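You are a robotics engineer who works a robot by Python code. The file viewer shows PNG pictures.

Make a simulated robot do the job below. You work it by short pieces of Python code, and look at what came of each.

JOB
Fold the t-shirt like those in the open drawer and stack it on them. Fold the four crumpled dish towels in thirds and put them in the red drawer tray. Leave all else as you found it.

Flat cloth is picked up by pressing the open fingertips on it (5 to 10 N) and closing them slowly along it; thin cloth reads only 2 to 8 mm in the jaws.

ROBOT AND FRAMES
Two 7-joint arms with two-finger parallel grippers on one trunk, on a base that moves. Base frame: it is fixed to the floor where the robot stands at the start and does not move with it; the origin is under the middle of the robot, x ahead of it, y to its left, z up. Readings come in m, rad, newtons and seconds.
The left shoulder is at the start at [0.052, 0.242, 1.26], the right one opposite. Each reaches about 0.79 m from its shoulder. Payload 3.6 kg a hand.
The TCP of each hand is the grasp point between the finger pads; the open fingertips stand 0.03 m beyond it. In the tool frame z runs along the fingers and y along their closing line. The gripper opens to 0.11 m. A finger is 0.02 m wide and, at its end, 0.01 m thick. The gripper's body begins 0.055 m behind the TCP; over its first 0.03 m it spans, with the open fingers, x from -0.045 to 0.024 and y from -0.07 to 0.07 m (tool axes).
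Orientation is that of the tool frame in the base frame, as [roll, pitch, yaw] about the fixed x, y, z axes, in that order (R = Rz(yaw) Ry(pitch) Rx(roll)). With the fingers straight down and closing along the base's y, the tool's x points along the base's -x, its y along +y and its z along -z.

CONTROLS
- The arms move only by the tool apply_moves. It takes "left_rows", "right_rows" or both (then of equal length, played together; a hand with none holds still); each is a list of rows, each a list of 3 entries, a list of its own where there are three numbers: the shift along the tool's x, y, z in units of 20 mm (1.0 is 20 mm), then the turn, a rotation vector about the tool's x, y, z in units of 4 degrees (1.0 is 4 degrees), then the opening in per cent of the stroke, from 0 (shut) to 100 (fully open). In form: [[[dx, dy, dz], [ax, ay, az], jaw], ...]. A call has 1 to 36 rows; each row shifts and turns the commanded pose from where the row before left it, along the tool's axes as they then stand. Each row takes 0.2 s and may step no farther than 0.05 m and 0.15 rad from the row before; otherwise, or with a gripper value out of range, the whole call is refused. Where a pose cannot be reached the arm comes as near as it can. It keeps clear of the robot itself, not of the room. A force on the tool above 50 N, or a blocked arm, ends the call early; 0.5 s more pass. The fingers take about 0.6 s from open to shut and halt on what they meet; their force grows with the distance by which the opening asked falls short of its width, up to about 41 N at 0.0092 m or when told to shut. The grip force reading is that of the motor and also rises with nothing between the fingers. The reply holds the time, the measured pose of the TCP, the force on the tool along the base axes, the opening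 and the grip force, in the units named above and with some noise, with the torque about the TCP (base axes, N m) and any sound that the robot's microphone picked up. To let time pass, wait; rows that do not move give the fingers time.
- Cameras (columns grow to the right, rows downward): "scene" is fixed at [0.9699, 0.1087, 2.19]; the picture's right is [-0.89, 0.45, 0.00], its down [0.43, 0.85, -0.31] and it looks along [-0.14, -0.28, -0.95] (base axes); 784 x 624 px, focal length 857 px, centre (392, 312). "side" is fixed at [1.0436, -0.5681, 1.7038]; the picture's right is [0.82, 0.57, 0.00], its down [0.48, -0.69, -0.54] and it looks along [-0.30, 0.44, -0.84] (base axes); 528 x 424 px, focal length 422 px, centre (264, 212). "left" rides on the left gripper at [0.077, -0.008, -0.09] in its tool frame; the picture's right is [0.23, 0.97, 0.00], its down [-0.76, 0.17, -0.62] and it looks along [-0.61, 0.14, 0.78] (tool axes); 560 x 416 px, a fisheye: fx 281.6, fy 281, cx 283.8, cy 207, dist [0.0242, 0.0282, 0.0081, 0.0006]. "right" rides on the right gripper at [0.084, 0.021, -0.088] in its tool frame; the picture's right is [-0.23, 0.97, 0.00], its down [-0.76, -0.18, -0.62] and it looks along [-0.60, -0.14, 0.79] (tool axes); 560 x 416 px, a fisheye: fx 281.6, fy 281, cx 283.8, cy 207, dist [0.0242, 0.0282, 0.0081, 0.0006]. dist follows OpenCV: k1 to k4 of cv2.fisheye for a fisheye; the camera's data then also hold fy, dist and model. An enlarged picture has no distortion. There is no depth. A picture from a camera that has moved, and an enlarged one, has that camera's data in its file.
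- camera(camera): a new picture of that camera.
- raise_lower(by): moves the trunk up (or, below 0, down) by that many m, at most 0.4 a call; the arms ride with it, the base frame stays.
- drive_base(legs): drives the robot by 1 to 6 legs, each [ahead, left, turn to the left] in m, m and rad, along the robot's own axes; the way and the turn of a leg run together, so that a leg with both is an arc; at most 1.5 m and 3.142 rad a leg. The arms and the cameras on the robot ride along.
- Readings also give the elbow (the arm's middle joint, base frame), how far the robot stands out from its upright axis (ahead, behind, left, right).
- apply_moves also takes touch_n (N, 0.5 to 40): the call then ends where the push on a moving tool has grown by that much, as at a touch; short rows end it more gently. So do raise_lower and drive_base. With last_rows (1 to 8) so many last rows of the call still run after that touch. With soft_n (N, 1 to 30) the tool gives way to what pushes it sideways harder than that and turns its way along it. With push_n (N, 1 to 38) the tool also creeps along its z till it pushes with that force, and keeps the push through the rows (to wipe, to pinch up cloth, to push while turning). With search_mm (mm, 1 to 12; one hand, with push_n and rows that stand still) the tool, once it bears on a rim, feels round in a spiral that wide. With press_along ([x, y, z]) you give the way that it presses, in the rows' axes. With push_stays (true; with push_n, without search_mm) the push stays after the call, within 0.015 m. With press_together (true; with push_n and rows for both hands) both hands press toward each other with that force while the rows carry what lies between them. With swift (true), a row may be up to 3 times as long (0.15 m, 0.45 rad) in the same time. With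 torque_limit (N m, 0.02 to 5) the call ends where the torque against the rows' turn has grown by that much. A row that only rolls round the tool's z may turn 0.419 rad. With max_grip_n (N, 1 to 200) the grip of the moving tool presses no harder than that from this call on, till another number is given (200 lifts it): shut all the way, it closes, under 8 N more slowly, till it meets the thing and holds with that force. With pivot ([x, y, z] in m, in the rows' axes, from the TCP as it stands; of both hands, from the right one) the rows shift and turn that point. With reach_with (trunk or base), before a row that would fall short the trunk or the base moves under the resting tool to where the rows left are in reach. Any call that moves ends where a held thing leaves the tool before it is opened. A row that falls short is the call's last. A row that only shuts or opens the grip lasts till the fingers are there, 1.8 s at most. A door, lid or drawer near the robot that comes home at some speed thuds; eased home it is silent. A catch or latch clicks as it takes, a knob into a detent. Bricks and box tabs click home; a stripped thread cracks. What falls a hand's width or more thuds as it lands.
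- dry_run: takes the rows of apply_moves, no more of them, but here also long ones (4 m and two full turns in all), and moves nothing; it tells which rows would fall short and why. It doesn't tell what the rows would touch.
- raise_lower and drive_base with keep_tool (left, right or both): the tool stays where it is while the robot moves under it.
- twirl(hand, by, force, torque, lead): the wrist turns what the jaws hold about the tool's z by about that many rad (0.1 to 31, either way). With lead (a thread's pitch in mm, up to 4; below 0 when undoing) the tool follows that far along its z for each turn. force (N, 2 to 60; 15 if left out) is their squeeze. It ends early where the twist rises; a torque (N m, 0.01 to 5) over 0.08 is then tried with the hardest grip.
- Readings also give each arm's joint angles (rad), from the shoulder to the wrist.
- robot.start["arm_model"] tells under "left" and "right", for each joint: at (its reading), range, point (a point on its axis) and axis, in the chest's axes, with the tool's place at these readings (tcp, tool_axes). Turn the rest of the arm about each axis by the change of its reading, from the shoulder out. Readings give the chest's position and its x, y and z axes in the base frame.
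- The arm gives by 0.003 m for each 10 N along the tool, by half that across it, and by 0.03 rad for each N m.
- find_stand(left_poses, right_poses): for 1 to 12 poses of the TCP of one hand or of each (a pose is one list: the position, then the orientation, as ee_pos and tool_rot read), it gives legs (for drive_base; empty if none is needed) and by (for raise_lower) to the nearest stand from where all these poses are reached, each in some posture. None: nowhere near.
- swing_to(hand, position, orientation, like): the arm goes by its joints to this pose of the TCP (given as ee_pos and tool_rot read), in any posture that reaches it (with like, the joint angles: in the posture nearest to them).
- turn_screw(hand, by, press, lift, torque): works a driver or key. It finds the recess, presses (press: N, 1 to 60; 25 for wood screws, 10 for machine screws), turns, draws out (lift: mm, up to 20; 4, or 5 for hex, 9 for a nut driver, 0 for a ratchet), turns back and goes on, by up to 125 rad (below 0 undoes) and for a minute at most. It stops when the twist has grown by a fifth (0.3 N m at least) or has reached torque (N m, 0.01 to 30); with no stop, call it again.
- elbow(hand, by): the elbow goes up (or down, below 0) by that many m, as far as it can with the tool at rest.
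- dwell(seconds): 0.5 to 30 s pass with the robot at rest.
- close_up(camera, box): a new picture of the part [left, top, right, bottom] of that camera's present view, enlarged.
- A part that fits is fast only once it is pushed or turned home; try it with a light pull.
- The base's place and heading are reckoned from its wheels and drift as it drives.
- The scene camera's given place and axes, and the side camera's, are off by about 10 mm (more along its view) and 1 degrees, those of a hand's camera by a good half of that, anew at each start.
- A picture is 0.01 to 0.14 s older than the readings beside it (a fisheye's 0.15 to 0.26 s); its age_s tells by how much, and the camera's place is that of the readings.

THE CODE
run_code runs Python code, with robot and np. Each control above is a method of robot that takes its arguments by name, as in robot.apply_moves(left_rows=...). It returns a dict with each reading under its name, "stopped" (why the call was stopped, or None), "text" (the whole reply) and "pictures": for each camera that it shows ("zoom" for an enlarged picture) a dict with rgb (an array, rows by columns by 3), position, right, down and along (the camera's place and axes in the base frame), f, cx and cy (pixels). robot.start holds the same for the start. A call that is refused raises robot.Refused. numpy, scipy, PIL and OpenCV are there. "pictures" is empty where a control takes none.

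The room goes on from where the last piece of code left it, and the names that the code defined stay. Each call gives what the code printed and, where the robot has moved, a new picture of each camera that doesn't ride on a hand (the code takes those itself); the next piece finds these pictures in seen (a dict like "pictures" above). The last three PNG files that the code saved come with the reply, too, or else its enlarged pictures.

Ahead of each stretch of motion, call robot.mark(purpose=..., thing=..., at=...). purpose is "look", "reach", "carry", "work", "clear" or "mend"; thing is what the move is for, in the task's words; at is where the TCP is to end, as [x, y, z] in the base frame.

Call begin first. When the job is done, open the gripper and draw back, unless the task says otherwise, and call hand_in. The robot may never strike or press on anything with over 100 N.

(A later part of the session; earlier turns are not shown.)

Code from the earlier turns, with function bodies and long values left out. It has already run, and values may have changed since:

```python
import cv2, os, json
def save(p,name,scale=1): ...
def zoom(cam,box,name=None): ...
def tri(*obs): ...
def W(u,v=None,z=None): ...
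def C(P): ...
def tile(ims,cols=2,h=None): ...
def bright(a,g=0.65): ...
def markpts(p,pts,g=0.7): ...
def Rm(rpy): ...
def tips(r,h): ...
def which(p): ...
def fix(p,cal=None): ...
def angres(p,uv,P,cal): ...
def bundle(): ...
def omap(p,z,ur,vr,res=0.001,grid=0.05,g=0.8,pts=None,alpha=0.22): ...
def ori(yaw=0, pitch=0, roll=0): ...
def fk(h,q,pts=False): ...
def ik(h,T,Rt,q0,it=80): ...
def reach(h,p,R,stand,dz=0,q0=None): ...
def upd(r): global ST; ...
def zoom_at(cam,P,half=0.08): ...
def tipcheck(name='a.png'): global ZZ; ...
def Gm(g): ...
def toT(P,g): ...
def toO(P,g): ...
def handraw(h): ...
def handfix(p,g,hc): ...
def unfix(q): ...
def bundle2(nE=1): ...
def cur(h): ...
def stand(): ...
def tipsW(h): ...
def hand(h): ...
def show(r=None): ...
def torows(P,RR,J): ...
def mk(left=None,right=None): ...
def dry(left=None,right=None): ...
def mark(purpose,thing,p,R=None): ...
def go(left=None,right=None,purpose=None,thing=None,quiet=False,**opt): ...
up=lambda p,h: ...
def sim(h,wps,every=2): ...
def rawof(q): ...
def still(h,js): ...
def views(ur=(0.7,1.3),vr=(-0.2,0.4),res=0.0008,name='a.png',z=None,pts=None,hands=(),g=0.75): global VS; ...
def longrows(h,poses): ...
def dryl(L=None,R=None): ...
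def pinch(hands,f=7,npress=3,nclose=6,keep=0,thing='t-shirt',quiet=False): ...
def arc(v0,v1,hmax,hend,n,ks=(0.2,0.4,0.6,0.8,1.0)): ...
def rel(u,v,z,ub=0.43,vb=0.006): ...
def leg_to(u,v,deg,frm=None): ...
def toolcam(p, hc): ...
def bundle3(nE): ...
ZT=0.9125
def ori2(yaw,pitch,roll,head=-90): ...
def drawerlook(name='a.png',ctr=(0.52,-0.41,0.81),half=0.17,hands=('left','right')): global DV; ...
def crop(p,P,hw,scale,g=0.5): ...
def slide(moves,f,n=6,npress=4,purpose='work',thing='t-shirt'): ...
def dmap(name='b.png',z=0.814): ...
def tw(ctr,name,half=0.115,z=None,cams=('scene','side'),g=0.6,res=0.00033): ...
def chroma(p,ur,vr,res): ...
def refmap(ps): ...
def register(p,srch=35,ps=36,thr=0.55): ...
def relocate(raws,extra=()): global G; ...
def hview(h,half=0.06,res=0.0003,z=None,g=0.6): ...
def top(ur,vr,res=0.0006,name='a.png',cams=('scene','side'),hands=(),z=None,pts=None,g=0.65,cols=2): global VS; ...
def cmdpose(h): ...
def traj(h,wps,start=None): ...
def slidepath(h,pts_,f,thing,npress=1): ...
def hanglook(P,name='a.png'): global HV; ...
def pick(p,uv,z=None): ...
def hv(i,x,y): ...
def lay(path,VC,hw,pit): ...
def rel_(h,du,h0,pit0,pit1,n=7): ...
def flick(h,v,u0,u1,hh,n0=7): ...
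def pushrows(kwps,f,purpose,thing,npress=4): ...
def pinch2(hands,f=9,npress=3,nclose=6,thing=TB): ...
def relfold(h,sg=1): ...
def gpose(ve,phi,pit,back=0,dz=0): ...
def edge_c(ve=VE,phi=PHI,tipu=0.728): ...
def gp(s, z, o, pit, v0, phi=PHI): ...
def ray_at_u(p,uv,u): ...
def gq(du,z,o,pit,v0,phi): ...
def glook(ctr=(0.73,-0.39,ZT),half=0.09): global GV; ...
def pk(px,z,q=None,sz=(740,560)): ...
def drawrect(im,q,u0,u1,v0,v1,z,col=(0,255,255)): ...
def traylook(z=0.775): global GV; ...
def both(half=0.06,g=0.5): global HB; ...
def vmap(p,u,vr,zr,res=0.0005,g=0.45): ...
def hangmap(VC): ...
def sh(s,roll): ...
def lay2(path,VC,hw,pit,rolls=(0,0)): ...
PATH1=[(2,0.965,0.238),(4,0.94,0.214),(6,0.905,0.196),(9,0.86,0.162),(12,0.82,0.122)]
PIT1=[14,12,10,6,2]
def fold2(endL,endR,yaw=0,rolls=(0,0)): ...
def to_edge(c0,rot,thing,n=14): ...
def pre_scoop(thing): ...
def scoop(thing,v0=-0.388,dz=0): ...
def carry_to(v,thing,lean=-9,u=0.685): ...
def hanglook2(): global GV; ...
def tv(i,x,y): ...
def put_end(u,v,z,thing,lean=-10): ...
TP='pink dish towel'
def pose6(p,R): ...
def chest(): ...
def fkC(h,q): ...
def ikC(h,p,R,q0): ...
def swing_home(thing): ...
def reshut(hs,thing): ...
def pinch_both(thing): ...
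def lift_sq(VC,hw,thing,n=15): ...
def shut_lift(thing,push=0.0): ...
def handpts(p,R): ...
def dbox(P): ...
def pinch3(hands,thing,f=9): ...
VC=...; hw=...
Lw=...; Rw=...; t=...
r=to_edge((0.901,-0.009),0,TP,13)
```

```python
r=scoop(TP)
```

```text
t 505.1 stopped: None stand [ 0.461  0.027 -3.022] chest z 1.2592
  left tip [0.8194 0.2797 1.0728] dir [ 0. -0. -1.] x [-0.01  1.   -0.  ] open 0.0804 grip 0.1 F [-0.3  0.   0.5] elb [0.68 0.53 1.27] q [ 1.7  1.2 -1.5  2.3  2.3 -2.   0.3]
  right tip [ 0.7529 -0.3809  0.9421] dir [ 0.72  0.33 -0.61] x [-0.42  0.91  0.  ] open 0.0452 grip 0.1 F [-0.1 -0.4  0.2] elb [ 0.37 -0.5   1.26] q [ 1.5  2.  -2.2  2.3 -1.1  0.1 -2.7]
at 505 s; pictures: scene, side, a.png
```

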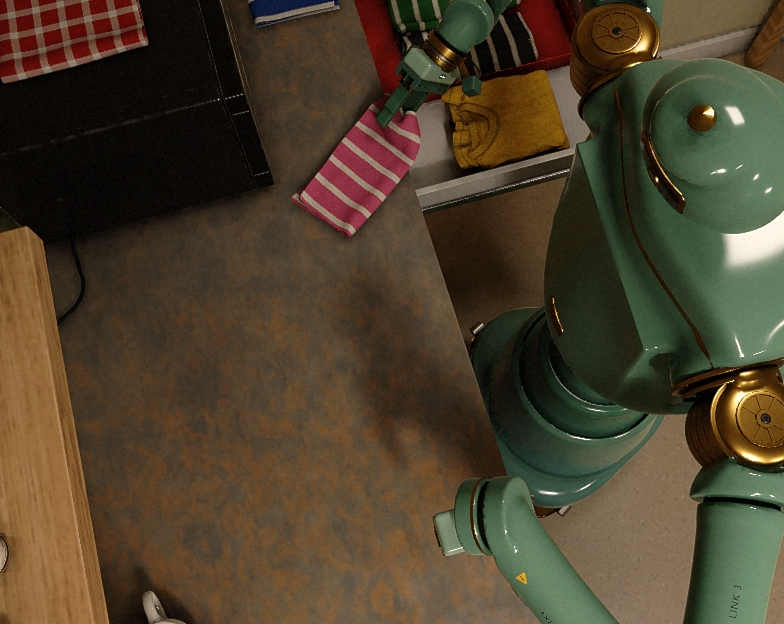

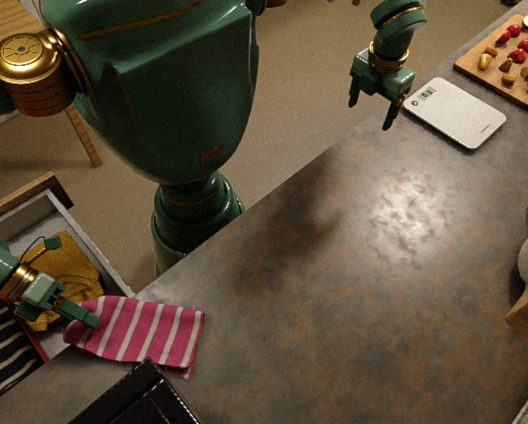

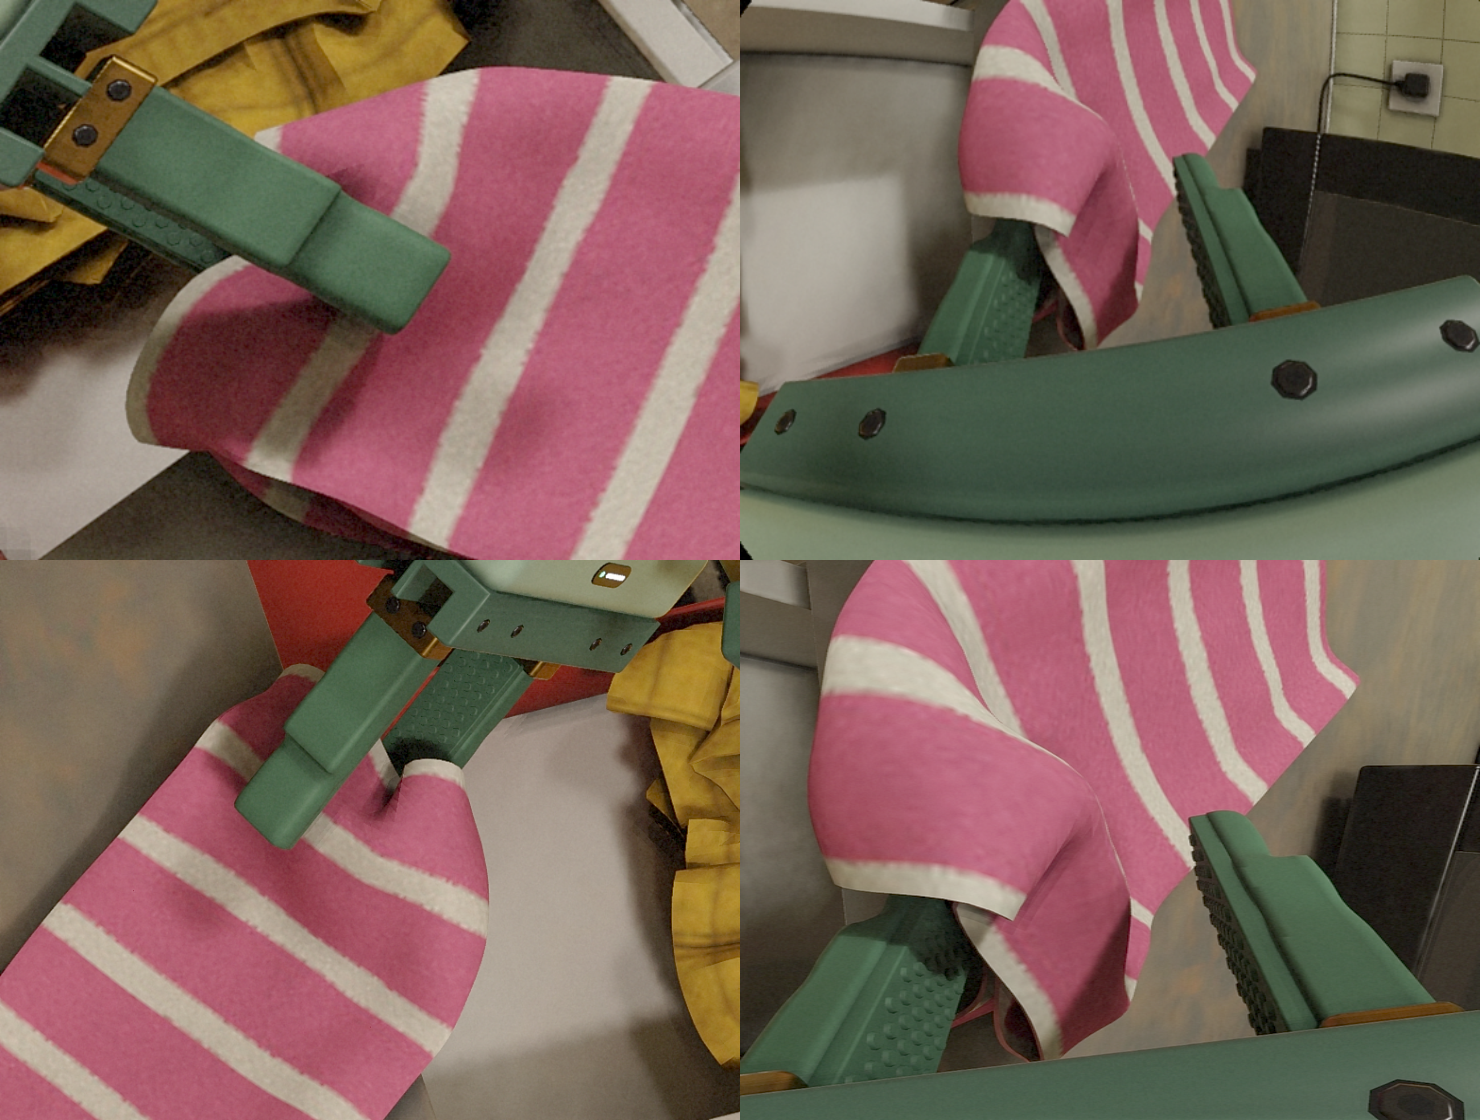

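```python
shut_lift(TP,0.003)
```

```text
506.9 0.004 40.9
t 508.5 stopped: None stand [ 0.461  0.027 -3.022] chest z 1.2592
  left tip [0.8193 0.2802 1.0727] dir [ 0. -0. -1.] x [-0.01  1.   -0.  ] open 0.0804 grip 0.0 F [-0.5  0.2  0.6] elb [0.68 0.53 1.27] q [ 1.7  1.2 -1.5  2.3  2.3 -2.   0.3]
  right tip [ 0.7625 -0.3826  0.9977] dir [ 0.52  0.24 -0.82] x [-0.43  0.9   0.  ] open 0.004 grip 41.0 F [ 0.2 -0.1  0. ] elb [ 0.49 -0.49  1.42] q [ 0.1  2.2 -0.9  2.4 -0.7 -0.1 -2.5]
at 509 s; pictures: scene, side, a.png
```

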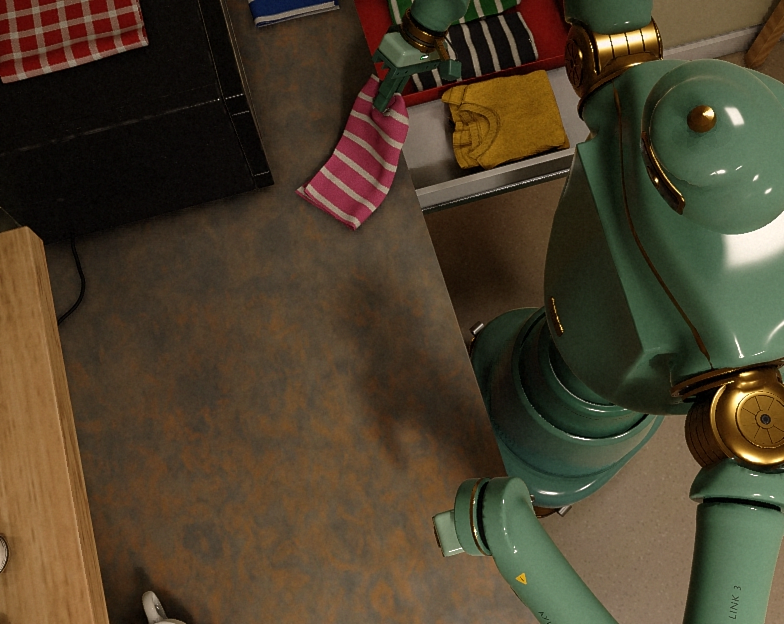

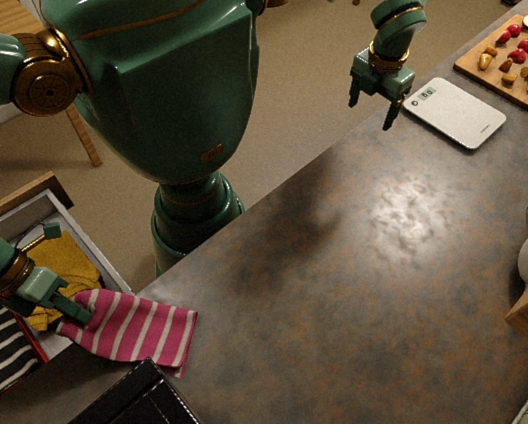

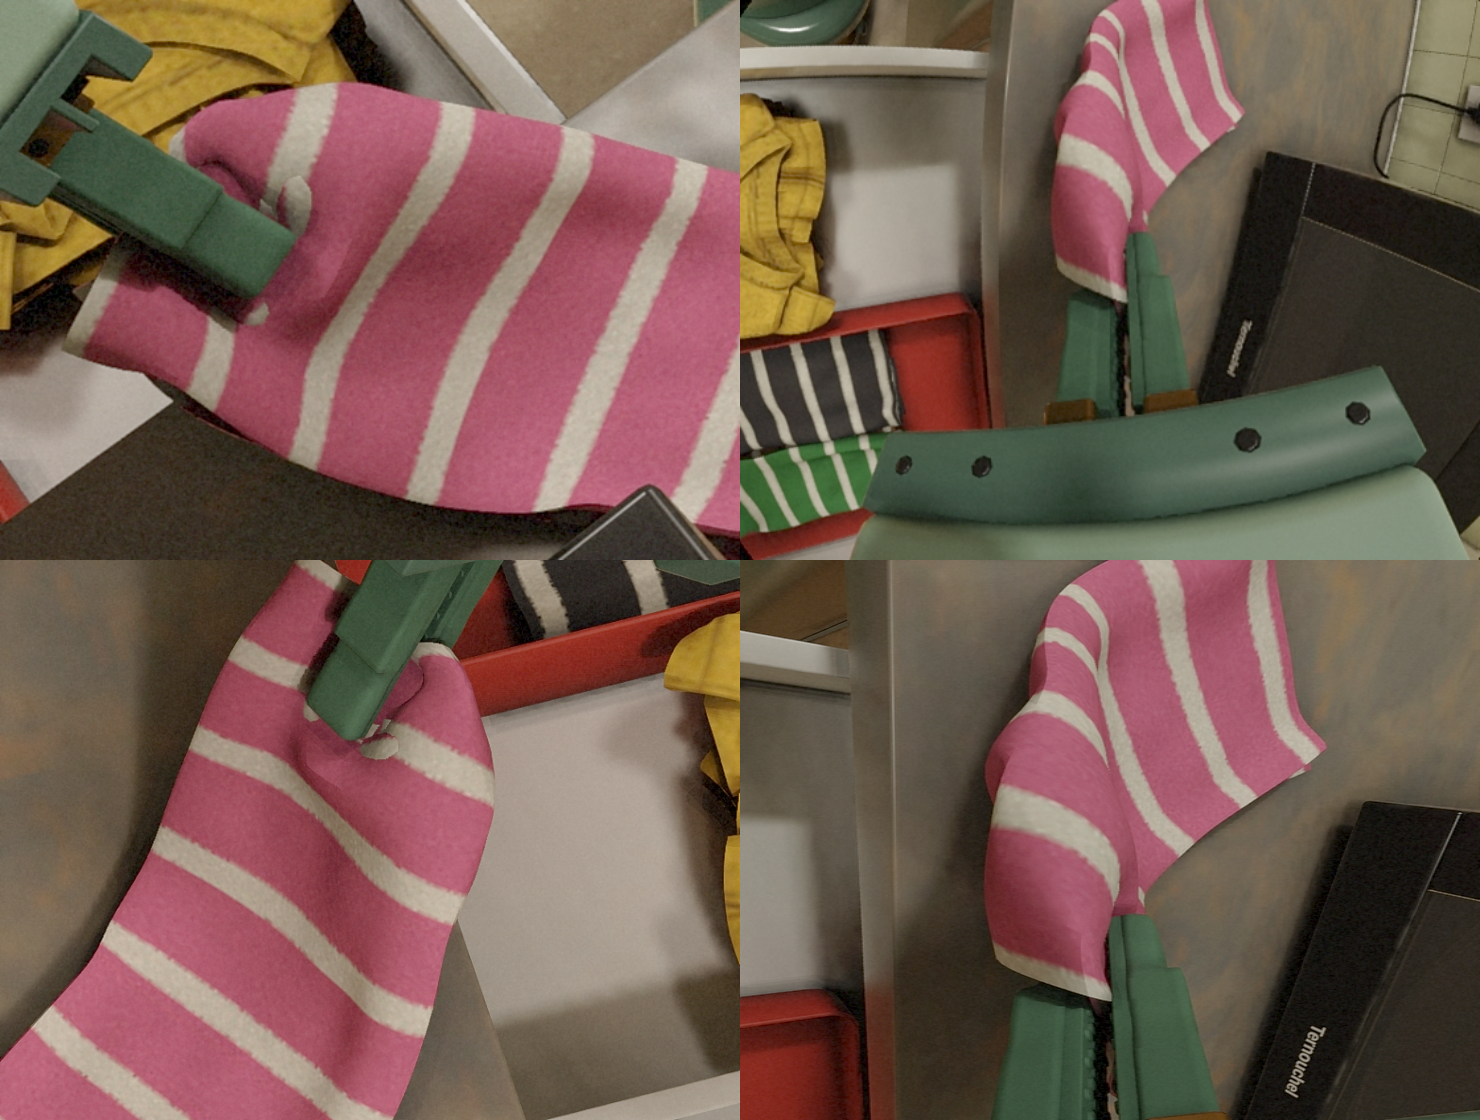

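```python
r=carry_to(-0.588,TP,lean=-12,u=0.672); hanglook2()
```

```text
t 512.5 stopped: None stand [ 0.461  0.027 -3.022] chest z 1.259
  left tip [0.819  0.2795 1.073 ] dir [ 0. -0. -1.] x [-0.01  1.   -0.  ] open 0.0804 grip 0.0 F [-0.7  0.2  0.6] elb [0.68 0.53 1.27] q [ 1.7  1.2 -1.5  2.3  2.3 -2.   0.3]
  right tip [ 0.6711 -0.5892  1.0597] dir [-0.   -0.21 -0.98] x [-0.    0.98 -0.21] open 0.0036 grip 41.2 F [0.2 0.1 0. ] elb [ 0.44 -0.47  1.44] q [ 0.4  2.3 -0.9  2.  -1.6  1.1 -1.9]
at 514 s; pictures: scene, side, a.png
```

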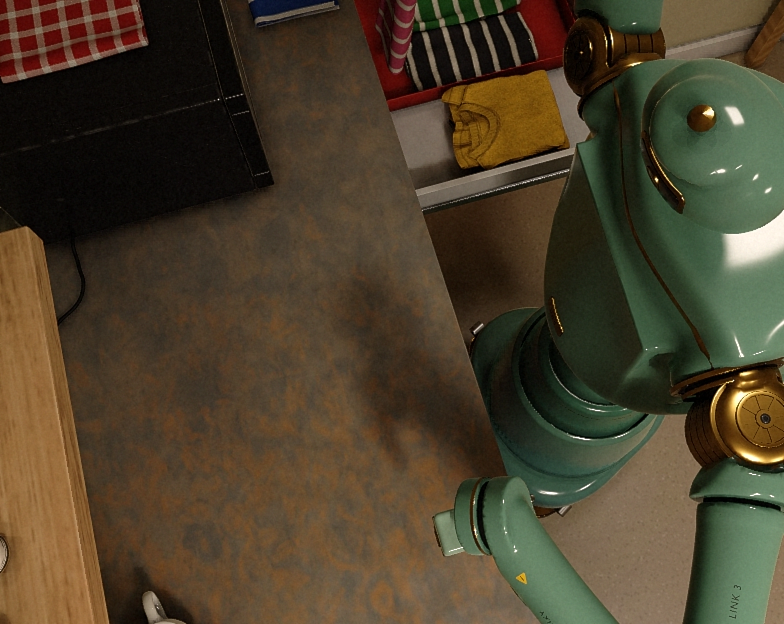

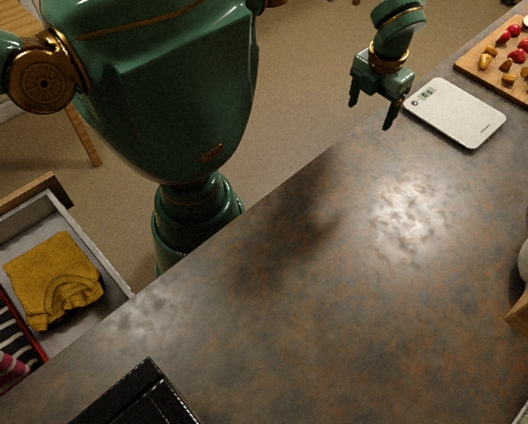

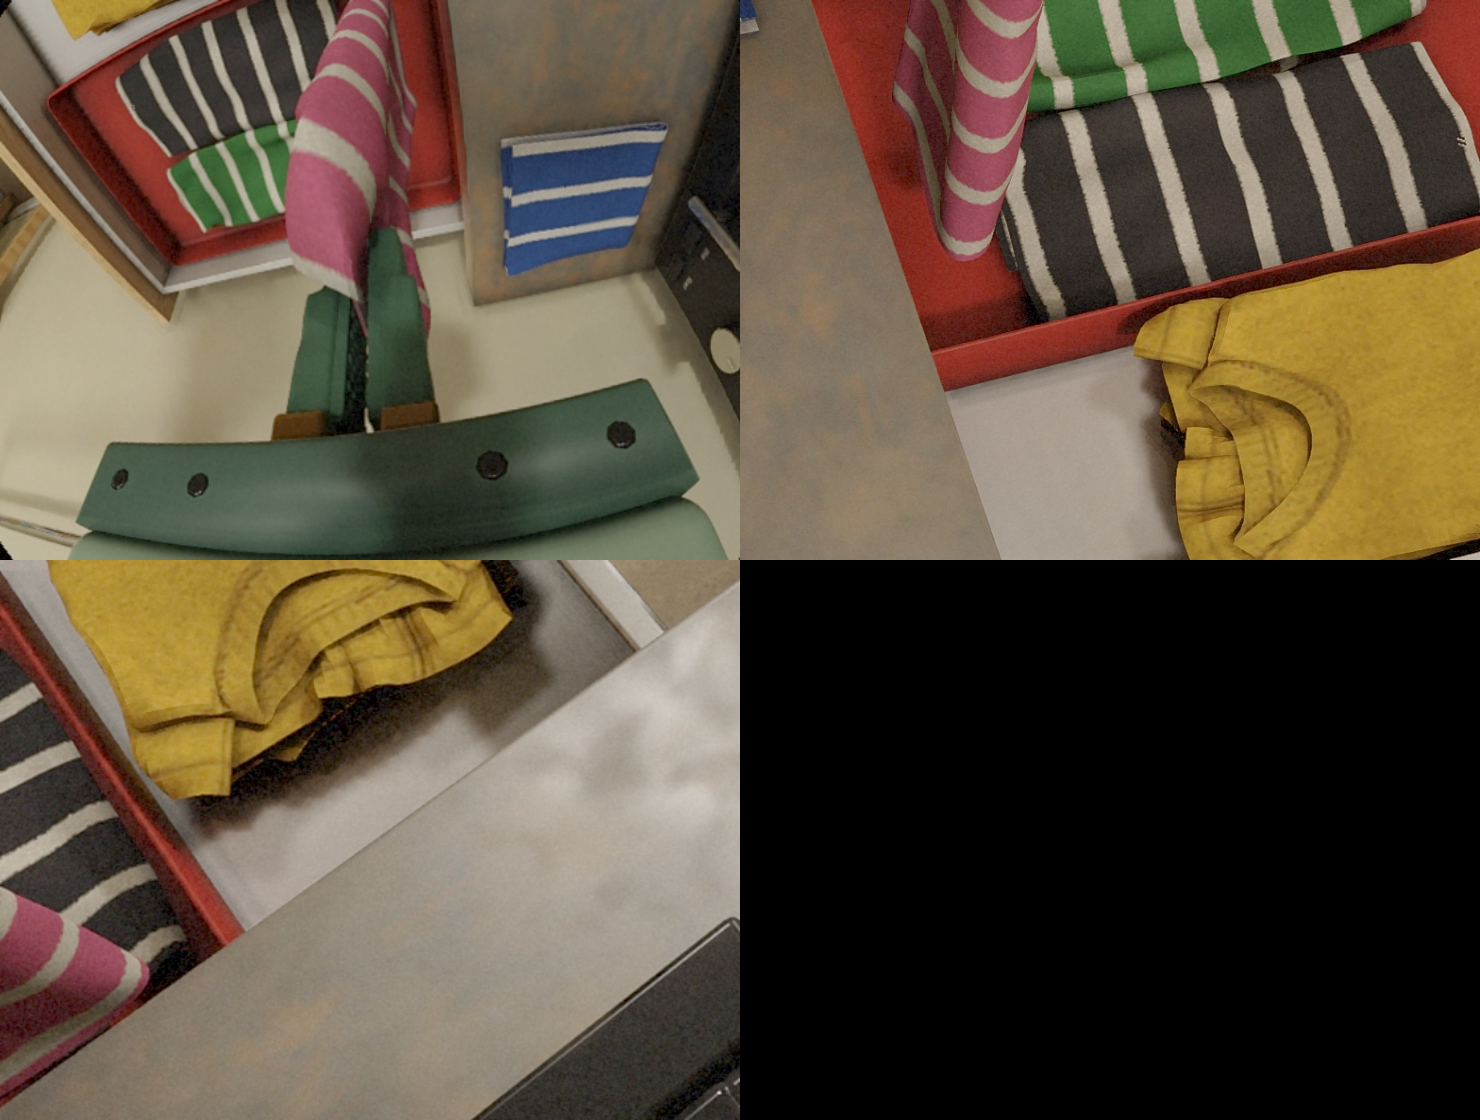

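```python
X,e=tri(tv(1,962,259),tv(2,148,972)); print('low L',C(X),e)
X,e=tri(tv(1,894,98),tv(0,416,104)); print('low R',C(X),e)
q=zoom('right',[190,0,350,260]); save(cv2.resize(bright(q,0.5),None,fx=1.4,fy=1.4),'a.png')
```

```text
low L [ 0.7009 -0.5276  0.8574] [0.0017, 0.0017]
low R [ 0.7107 -0.623   0.8674] [0.0009, 0.0009]
at 514 s; pictures: a.png
```

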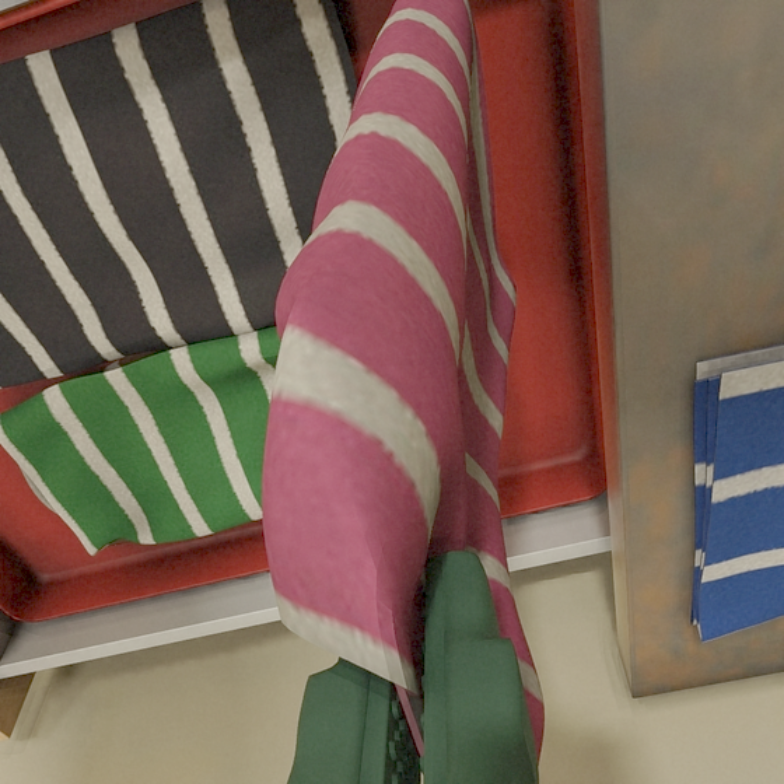

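```python
Rw=[(3,[0.664,-0.596,1.0],ori(-90,0,-12),0),(6,[0.63,-0.598,0.948],None,0),(9,[0.577,-0.595,0.90],None,0),(13,[0.52,-0.591,0.85],ori(-90,2,-11),0),(17,[0.48,-0.588,0.812],ori(-90,4,-10),0)]
Rx=[(20,[0.468,-0.588,0.80],ori(-90,4,-10),0),(23,[0.458,-0.588,0.802],ori(-90,3,-10),0.032),(26,[0.428,-0.588,0.813],ori(-90,0,-10),0.036),(30,[0.435,-0.58,0.88],ori(-90,0,-9),0.036)]
t=robot.dry_run(**mk(None,Rw+Rx))['text'][:400]; print(t)
if 'every row' in t:
    go(None,Rw,'carry',TP); traylook(0.785)
```

```text
every row is in reach
t 517.4 stopped: None stand [ 0.461  0.027 -3.022] chest z 1.259
  left tip [0.8189 0.2797 1.0729] dir [ 0. -0. -1.] x [-0.01  1.   -0.  ] open 0.0804 grip 0.1 F [-0.5  0.3  0.5] elb [0.68 0.53 1.27] q [ 1.7  1.2 -1.5  2.3  2.3 -2.   0.3]
  right tip [ 0.4811 -0.5868  0.8114] dir [ 0.07 -0.17 -0.98] x [ 0.01  0.98 -0.17] open 0.0036 grip 40.9 F [0.6 0.1 0.4] elb [ 0.4  -0.51  1.31] q [ 0.9  1.9 -2.2  1.9 -2.7  0.3 -0.9]
at 517 s; pictures: scene, side, b.png, a.png
```

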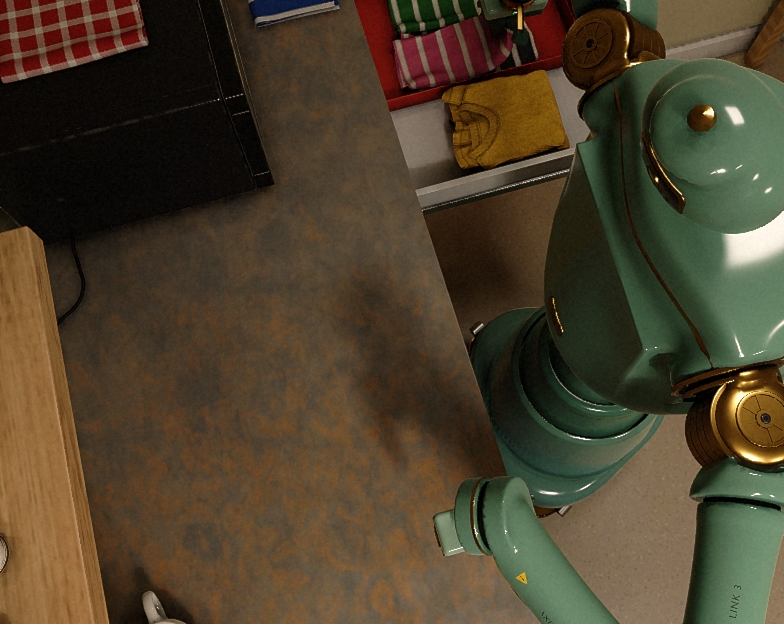

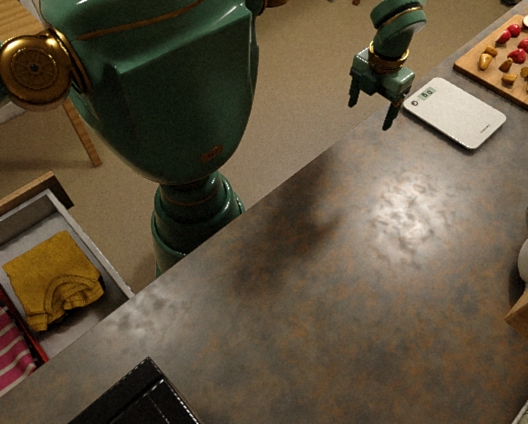

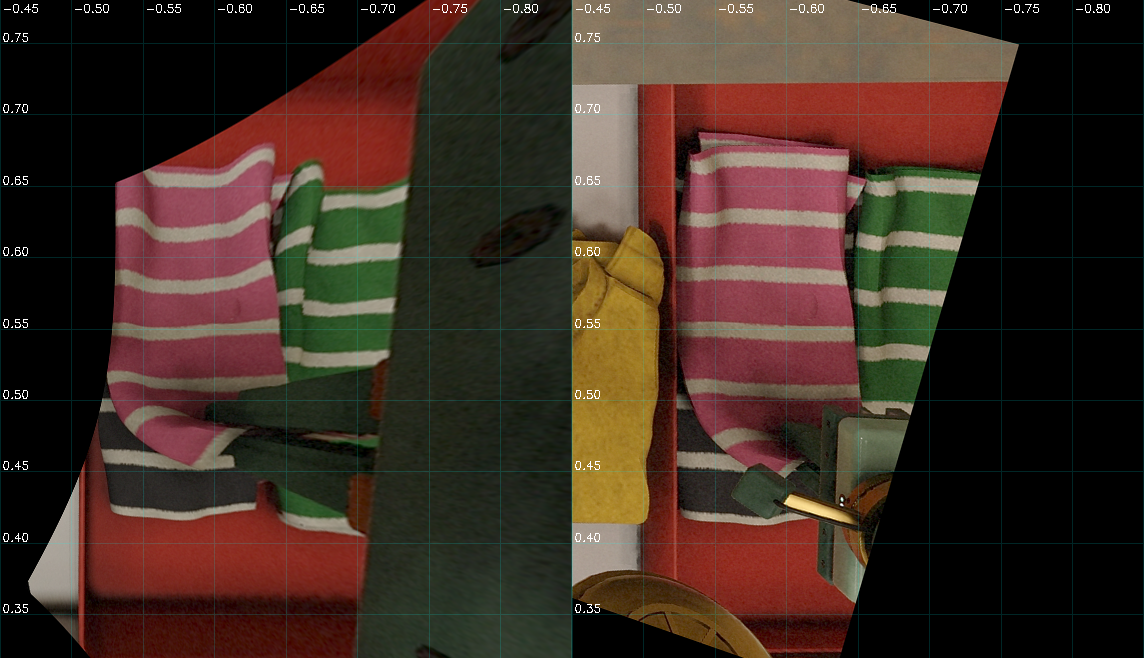

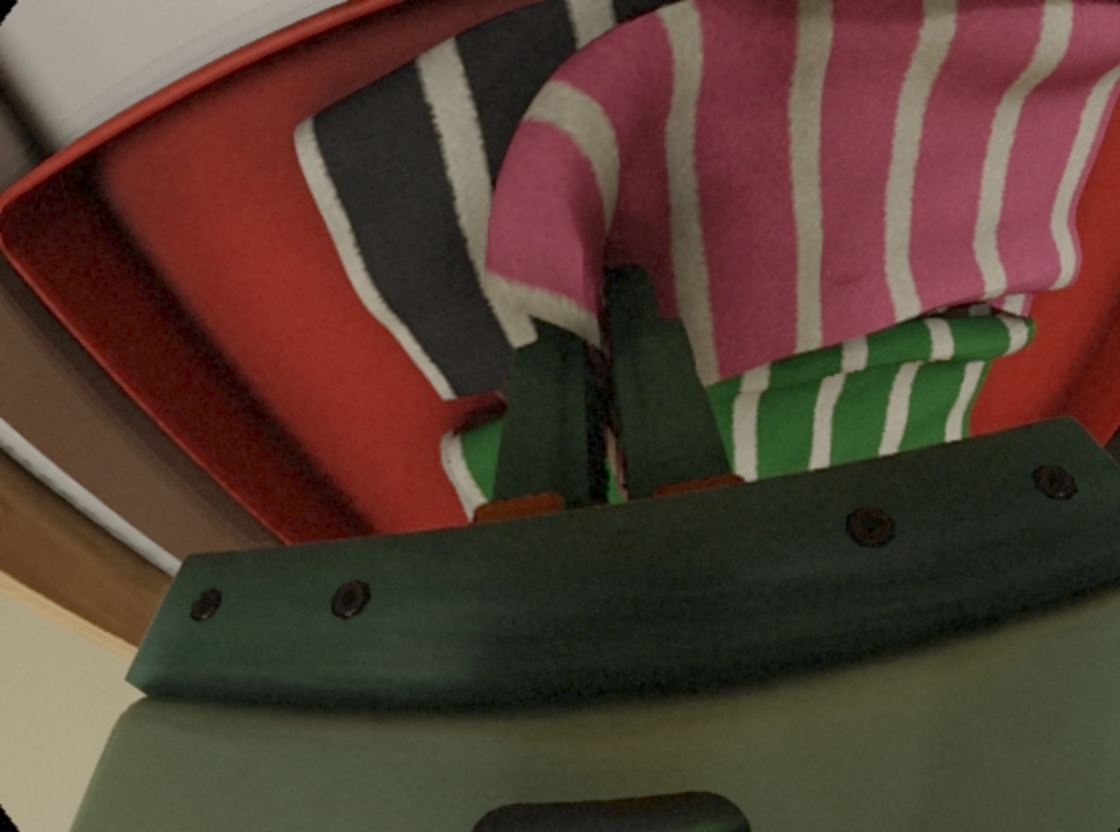

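```python
put_end(0.47,-0.584,0.806,TP); traylook(0.79)
```

```text
t 522.3 stopped: None stand [ 0.461  0.027 -3.022] chest z 1.2592
  left tip [0.8189 0.2797 1.073 ] dir [ 0. -0. -1.] x [-0.01  1.   -0.  ] open 0.0804 grip 0.0 F [-0.5  0.3  0.5] elb [0.68 0.53 1.27] q [ 1.7  1.2 -1.5  2.3  2.3 -2.   0.3]
  right tip [ 0.5185 -0.5542  0.9802] dir [ 0.01 -0.1  -0.99] x [ 0.    0.99 -0.1 ] open 0.0296 grip 0.1 F [-0.3  0.2 -0.2] elb [ 0.54 -0.44  1.47] q [-0.2  2.5 -1.4  2.2 -2.2 -0.2 -0.8]
at 522 s; pictures: scene, side, b.png, a.png
```

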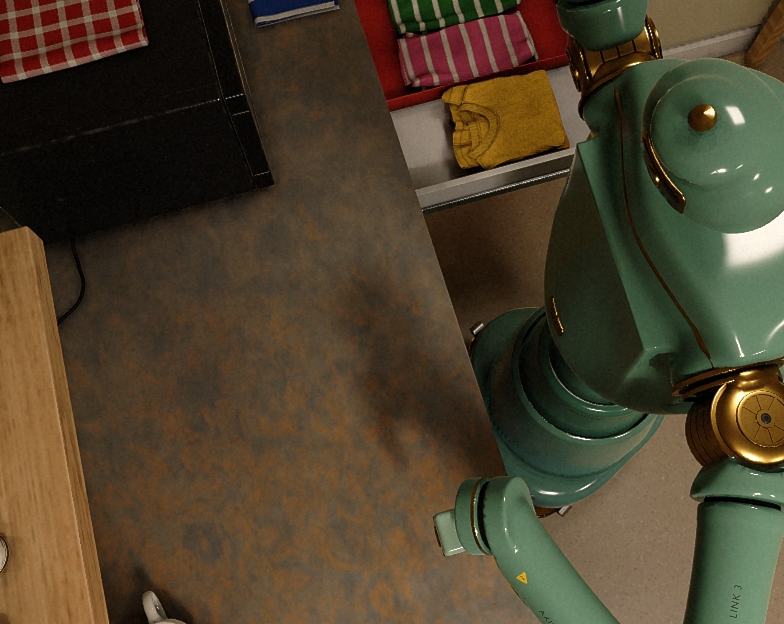

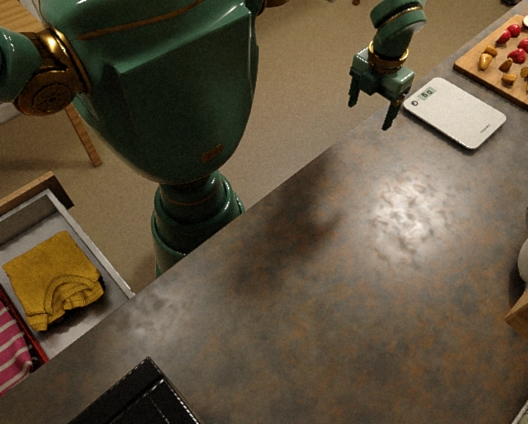

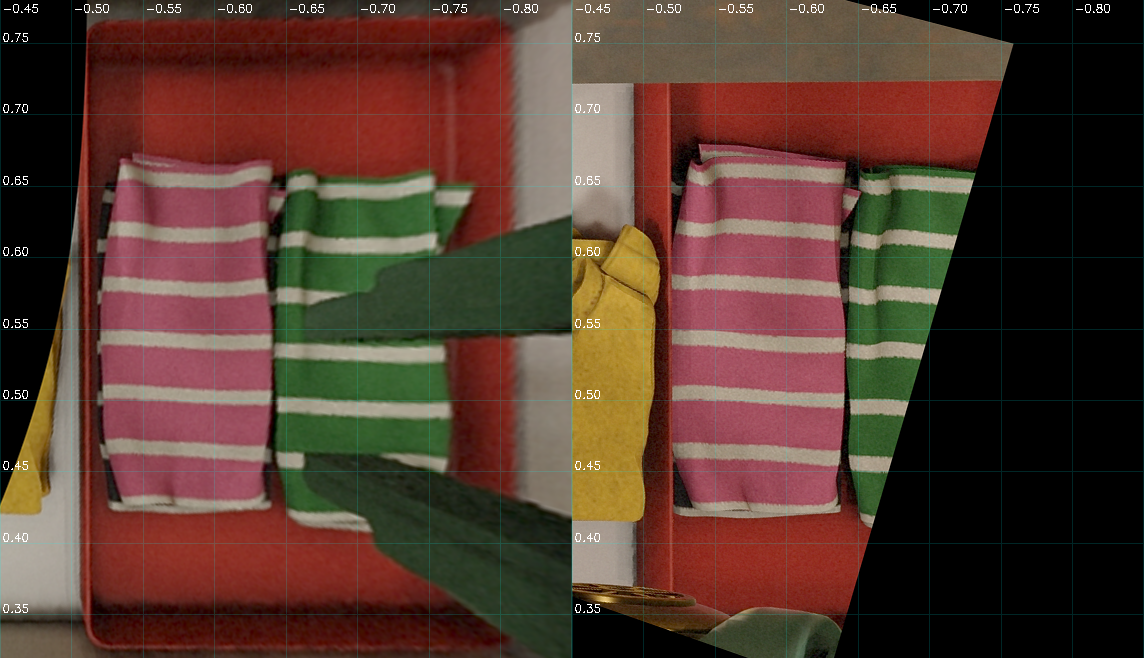

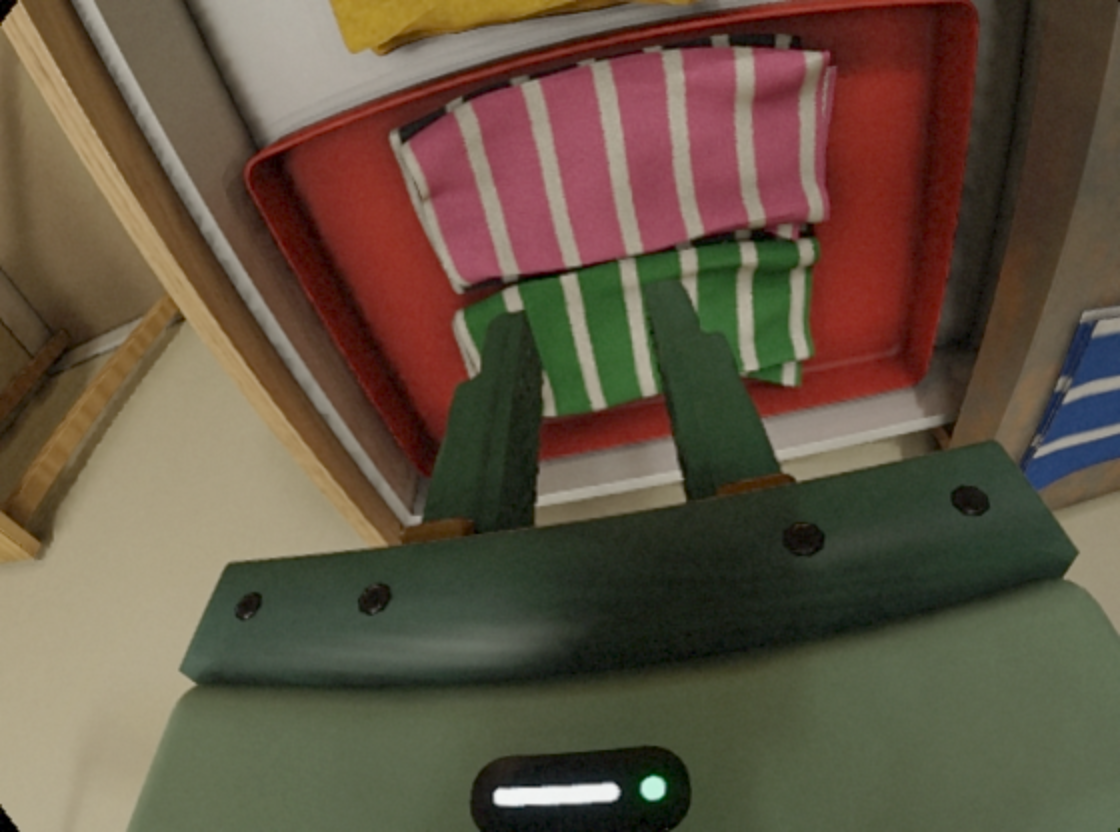

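```python
GV=[zoom('right',[170,20,310,180]),zoom('right',[330,0,470,200]),zoom('scene',[370,0,590,175]),zoom('side',[0,190,170,400])]
save(tile([cv2.resize(bright(q,0.6),(740,590)) for q in GV]),'a.png')
a0=robot.start['pictures']['scene']['rgb']; a1=robot.camera(camera='scene')['pictures']['scene']['rgb']
b0=robot.start['pictures']['side']['rgb']; b1=robot.camera(camera='side')['pictures']['side']['rgb']
save(tile([a0,a1,cv2.resize(b0,(784,624)),cv2.resize(b1,(784,624))]),'b.png')
```

```text
at 522 s; pictures: a.png, b.png
```

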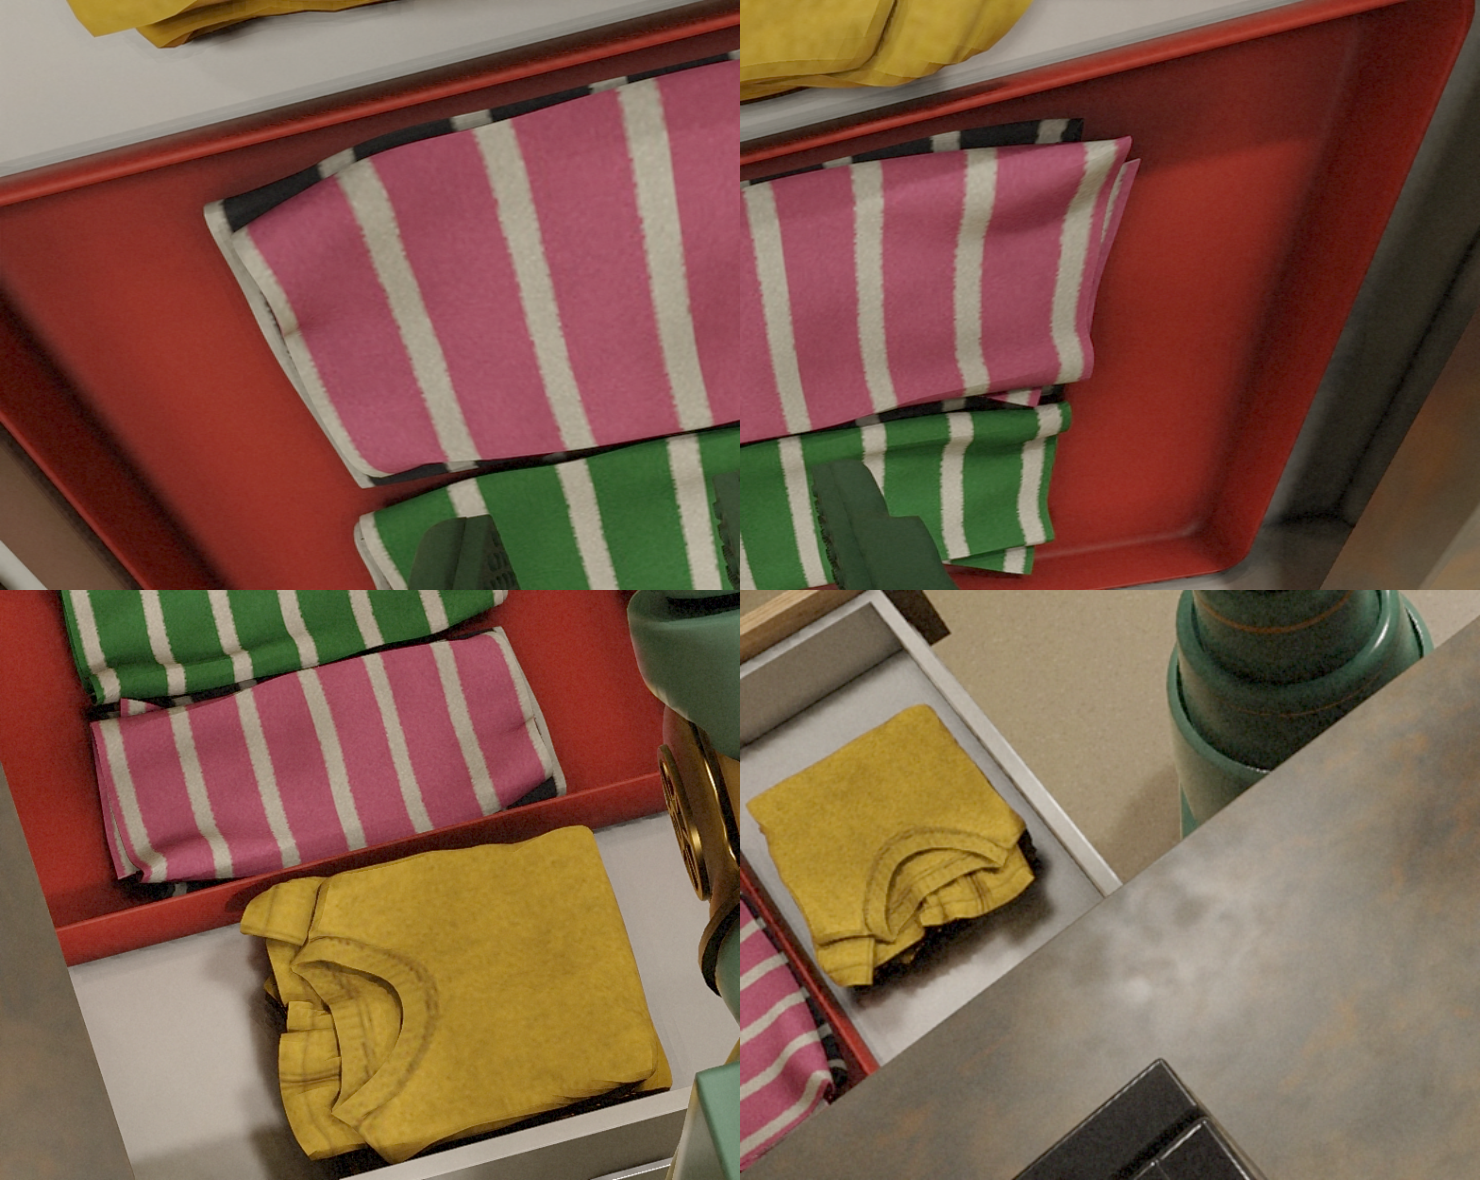

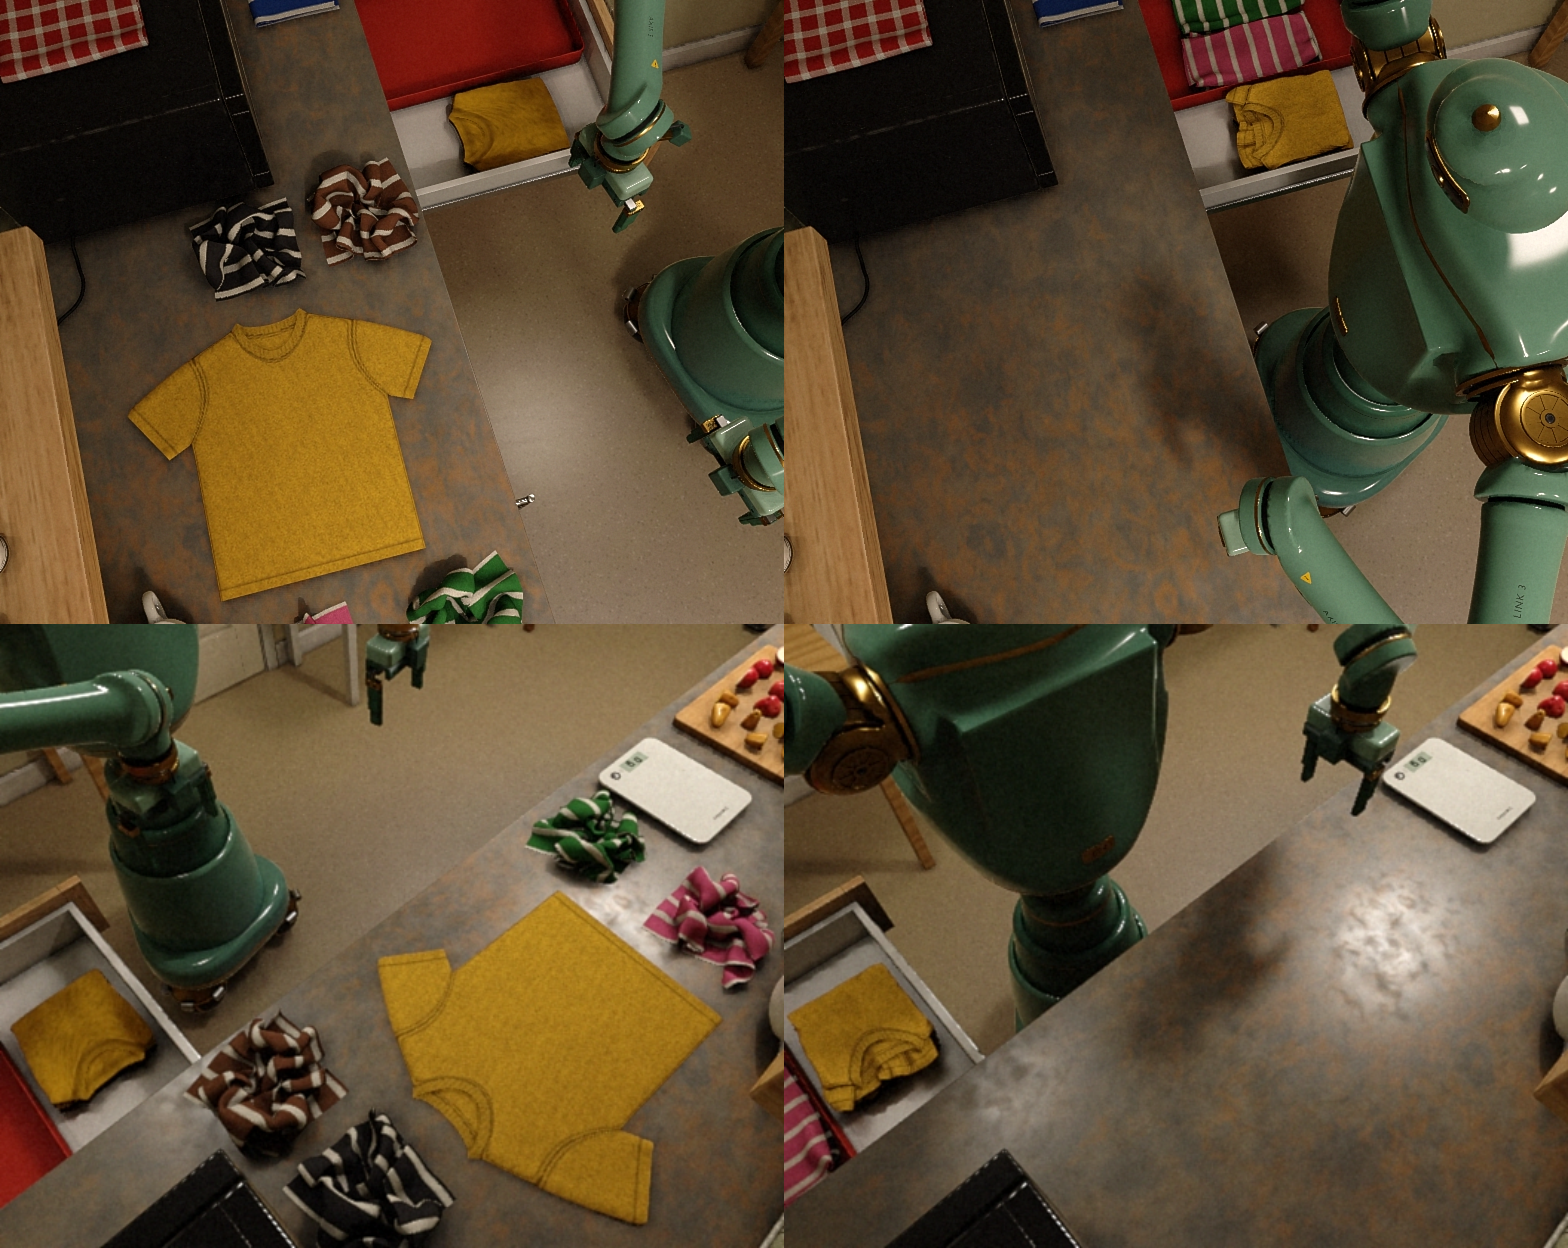

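```python
Rw=[(4,[0.525,-0.585,1.03],ori(-90,0,-12),0.08)]
t=robot.dry_run(**mk(None,Rw))['text'][:300]; print(t)
if 'every row' in t: go(None,Rw,'clear',TP)
else: go(None,[(3,None,None,0.08)],'clear',TP)
traylook(0.79)
```

```text
right hand would fall short: row 4 (row 4: joint 2, 5 at its end (1 is at the shoulder); short by 0.012 m and 0.017 rad; another posture of the arm reaches the last pose; with reach_with the robot looks for a place from which the rows are in reach)
t 523.5 stopped: None stand [ 0.461  0.027 -3.022] chest z 1.2592
  left tip [0.8192 0.2797 1.0729] dir [ 0. -0. -1.] x [-0.01  1.   -0.  ] open 0.0804 grip 0.1 F [-0.6 -0.   0.5] elb [0.68 0.53 1.27] q [ 1.7  1.2 -1.5  2.3  2.3 -2.   0.3]
  right tip [ 0.5191 -0.5541  0.981 ] dir [ 0.   -0.1  -0.99] x [ 0.    0.99 -0.1 ] open 0.0796 grip 0.0 F [ 0.1 -0.1  0.1] elb [ 0.55 -0.44  1.47] q [-0.2  2.5 -1.4  2.2 -2.2 -0.2 -0.8]
at 524 s; pictures: scene, side, b.png, a.png
```

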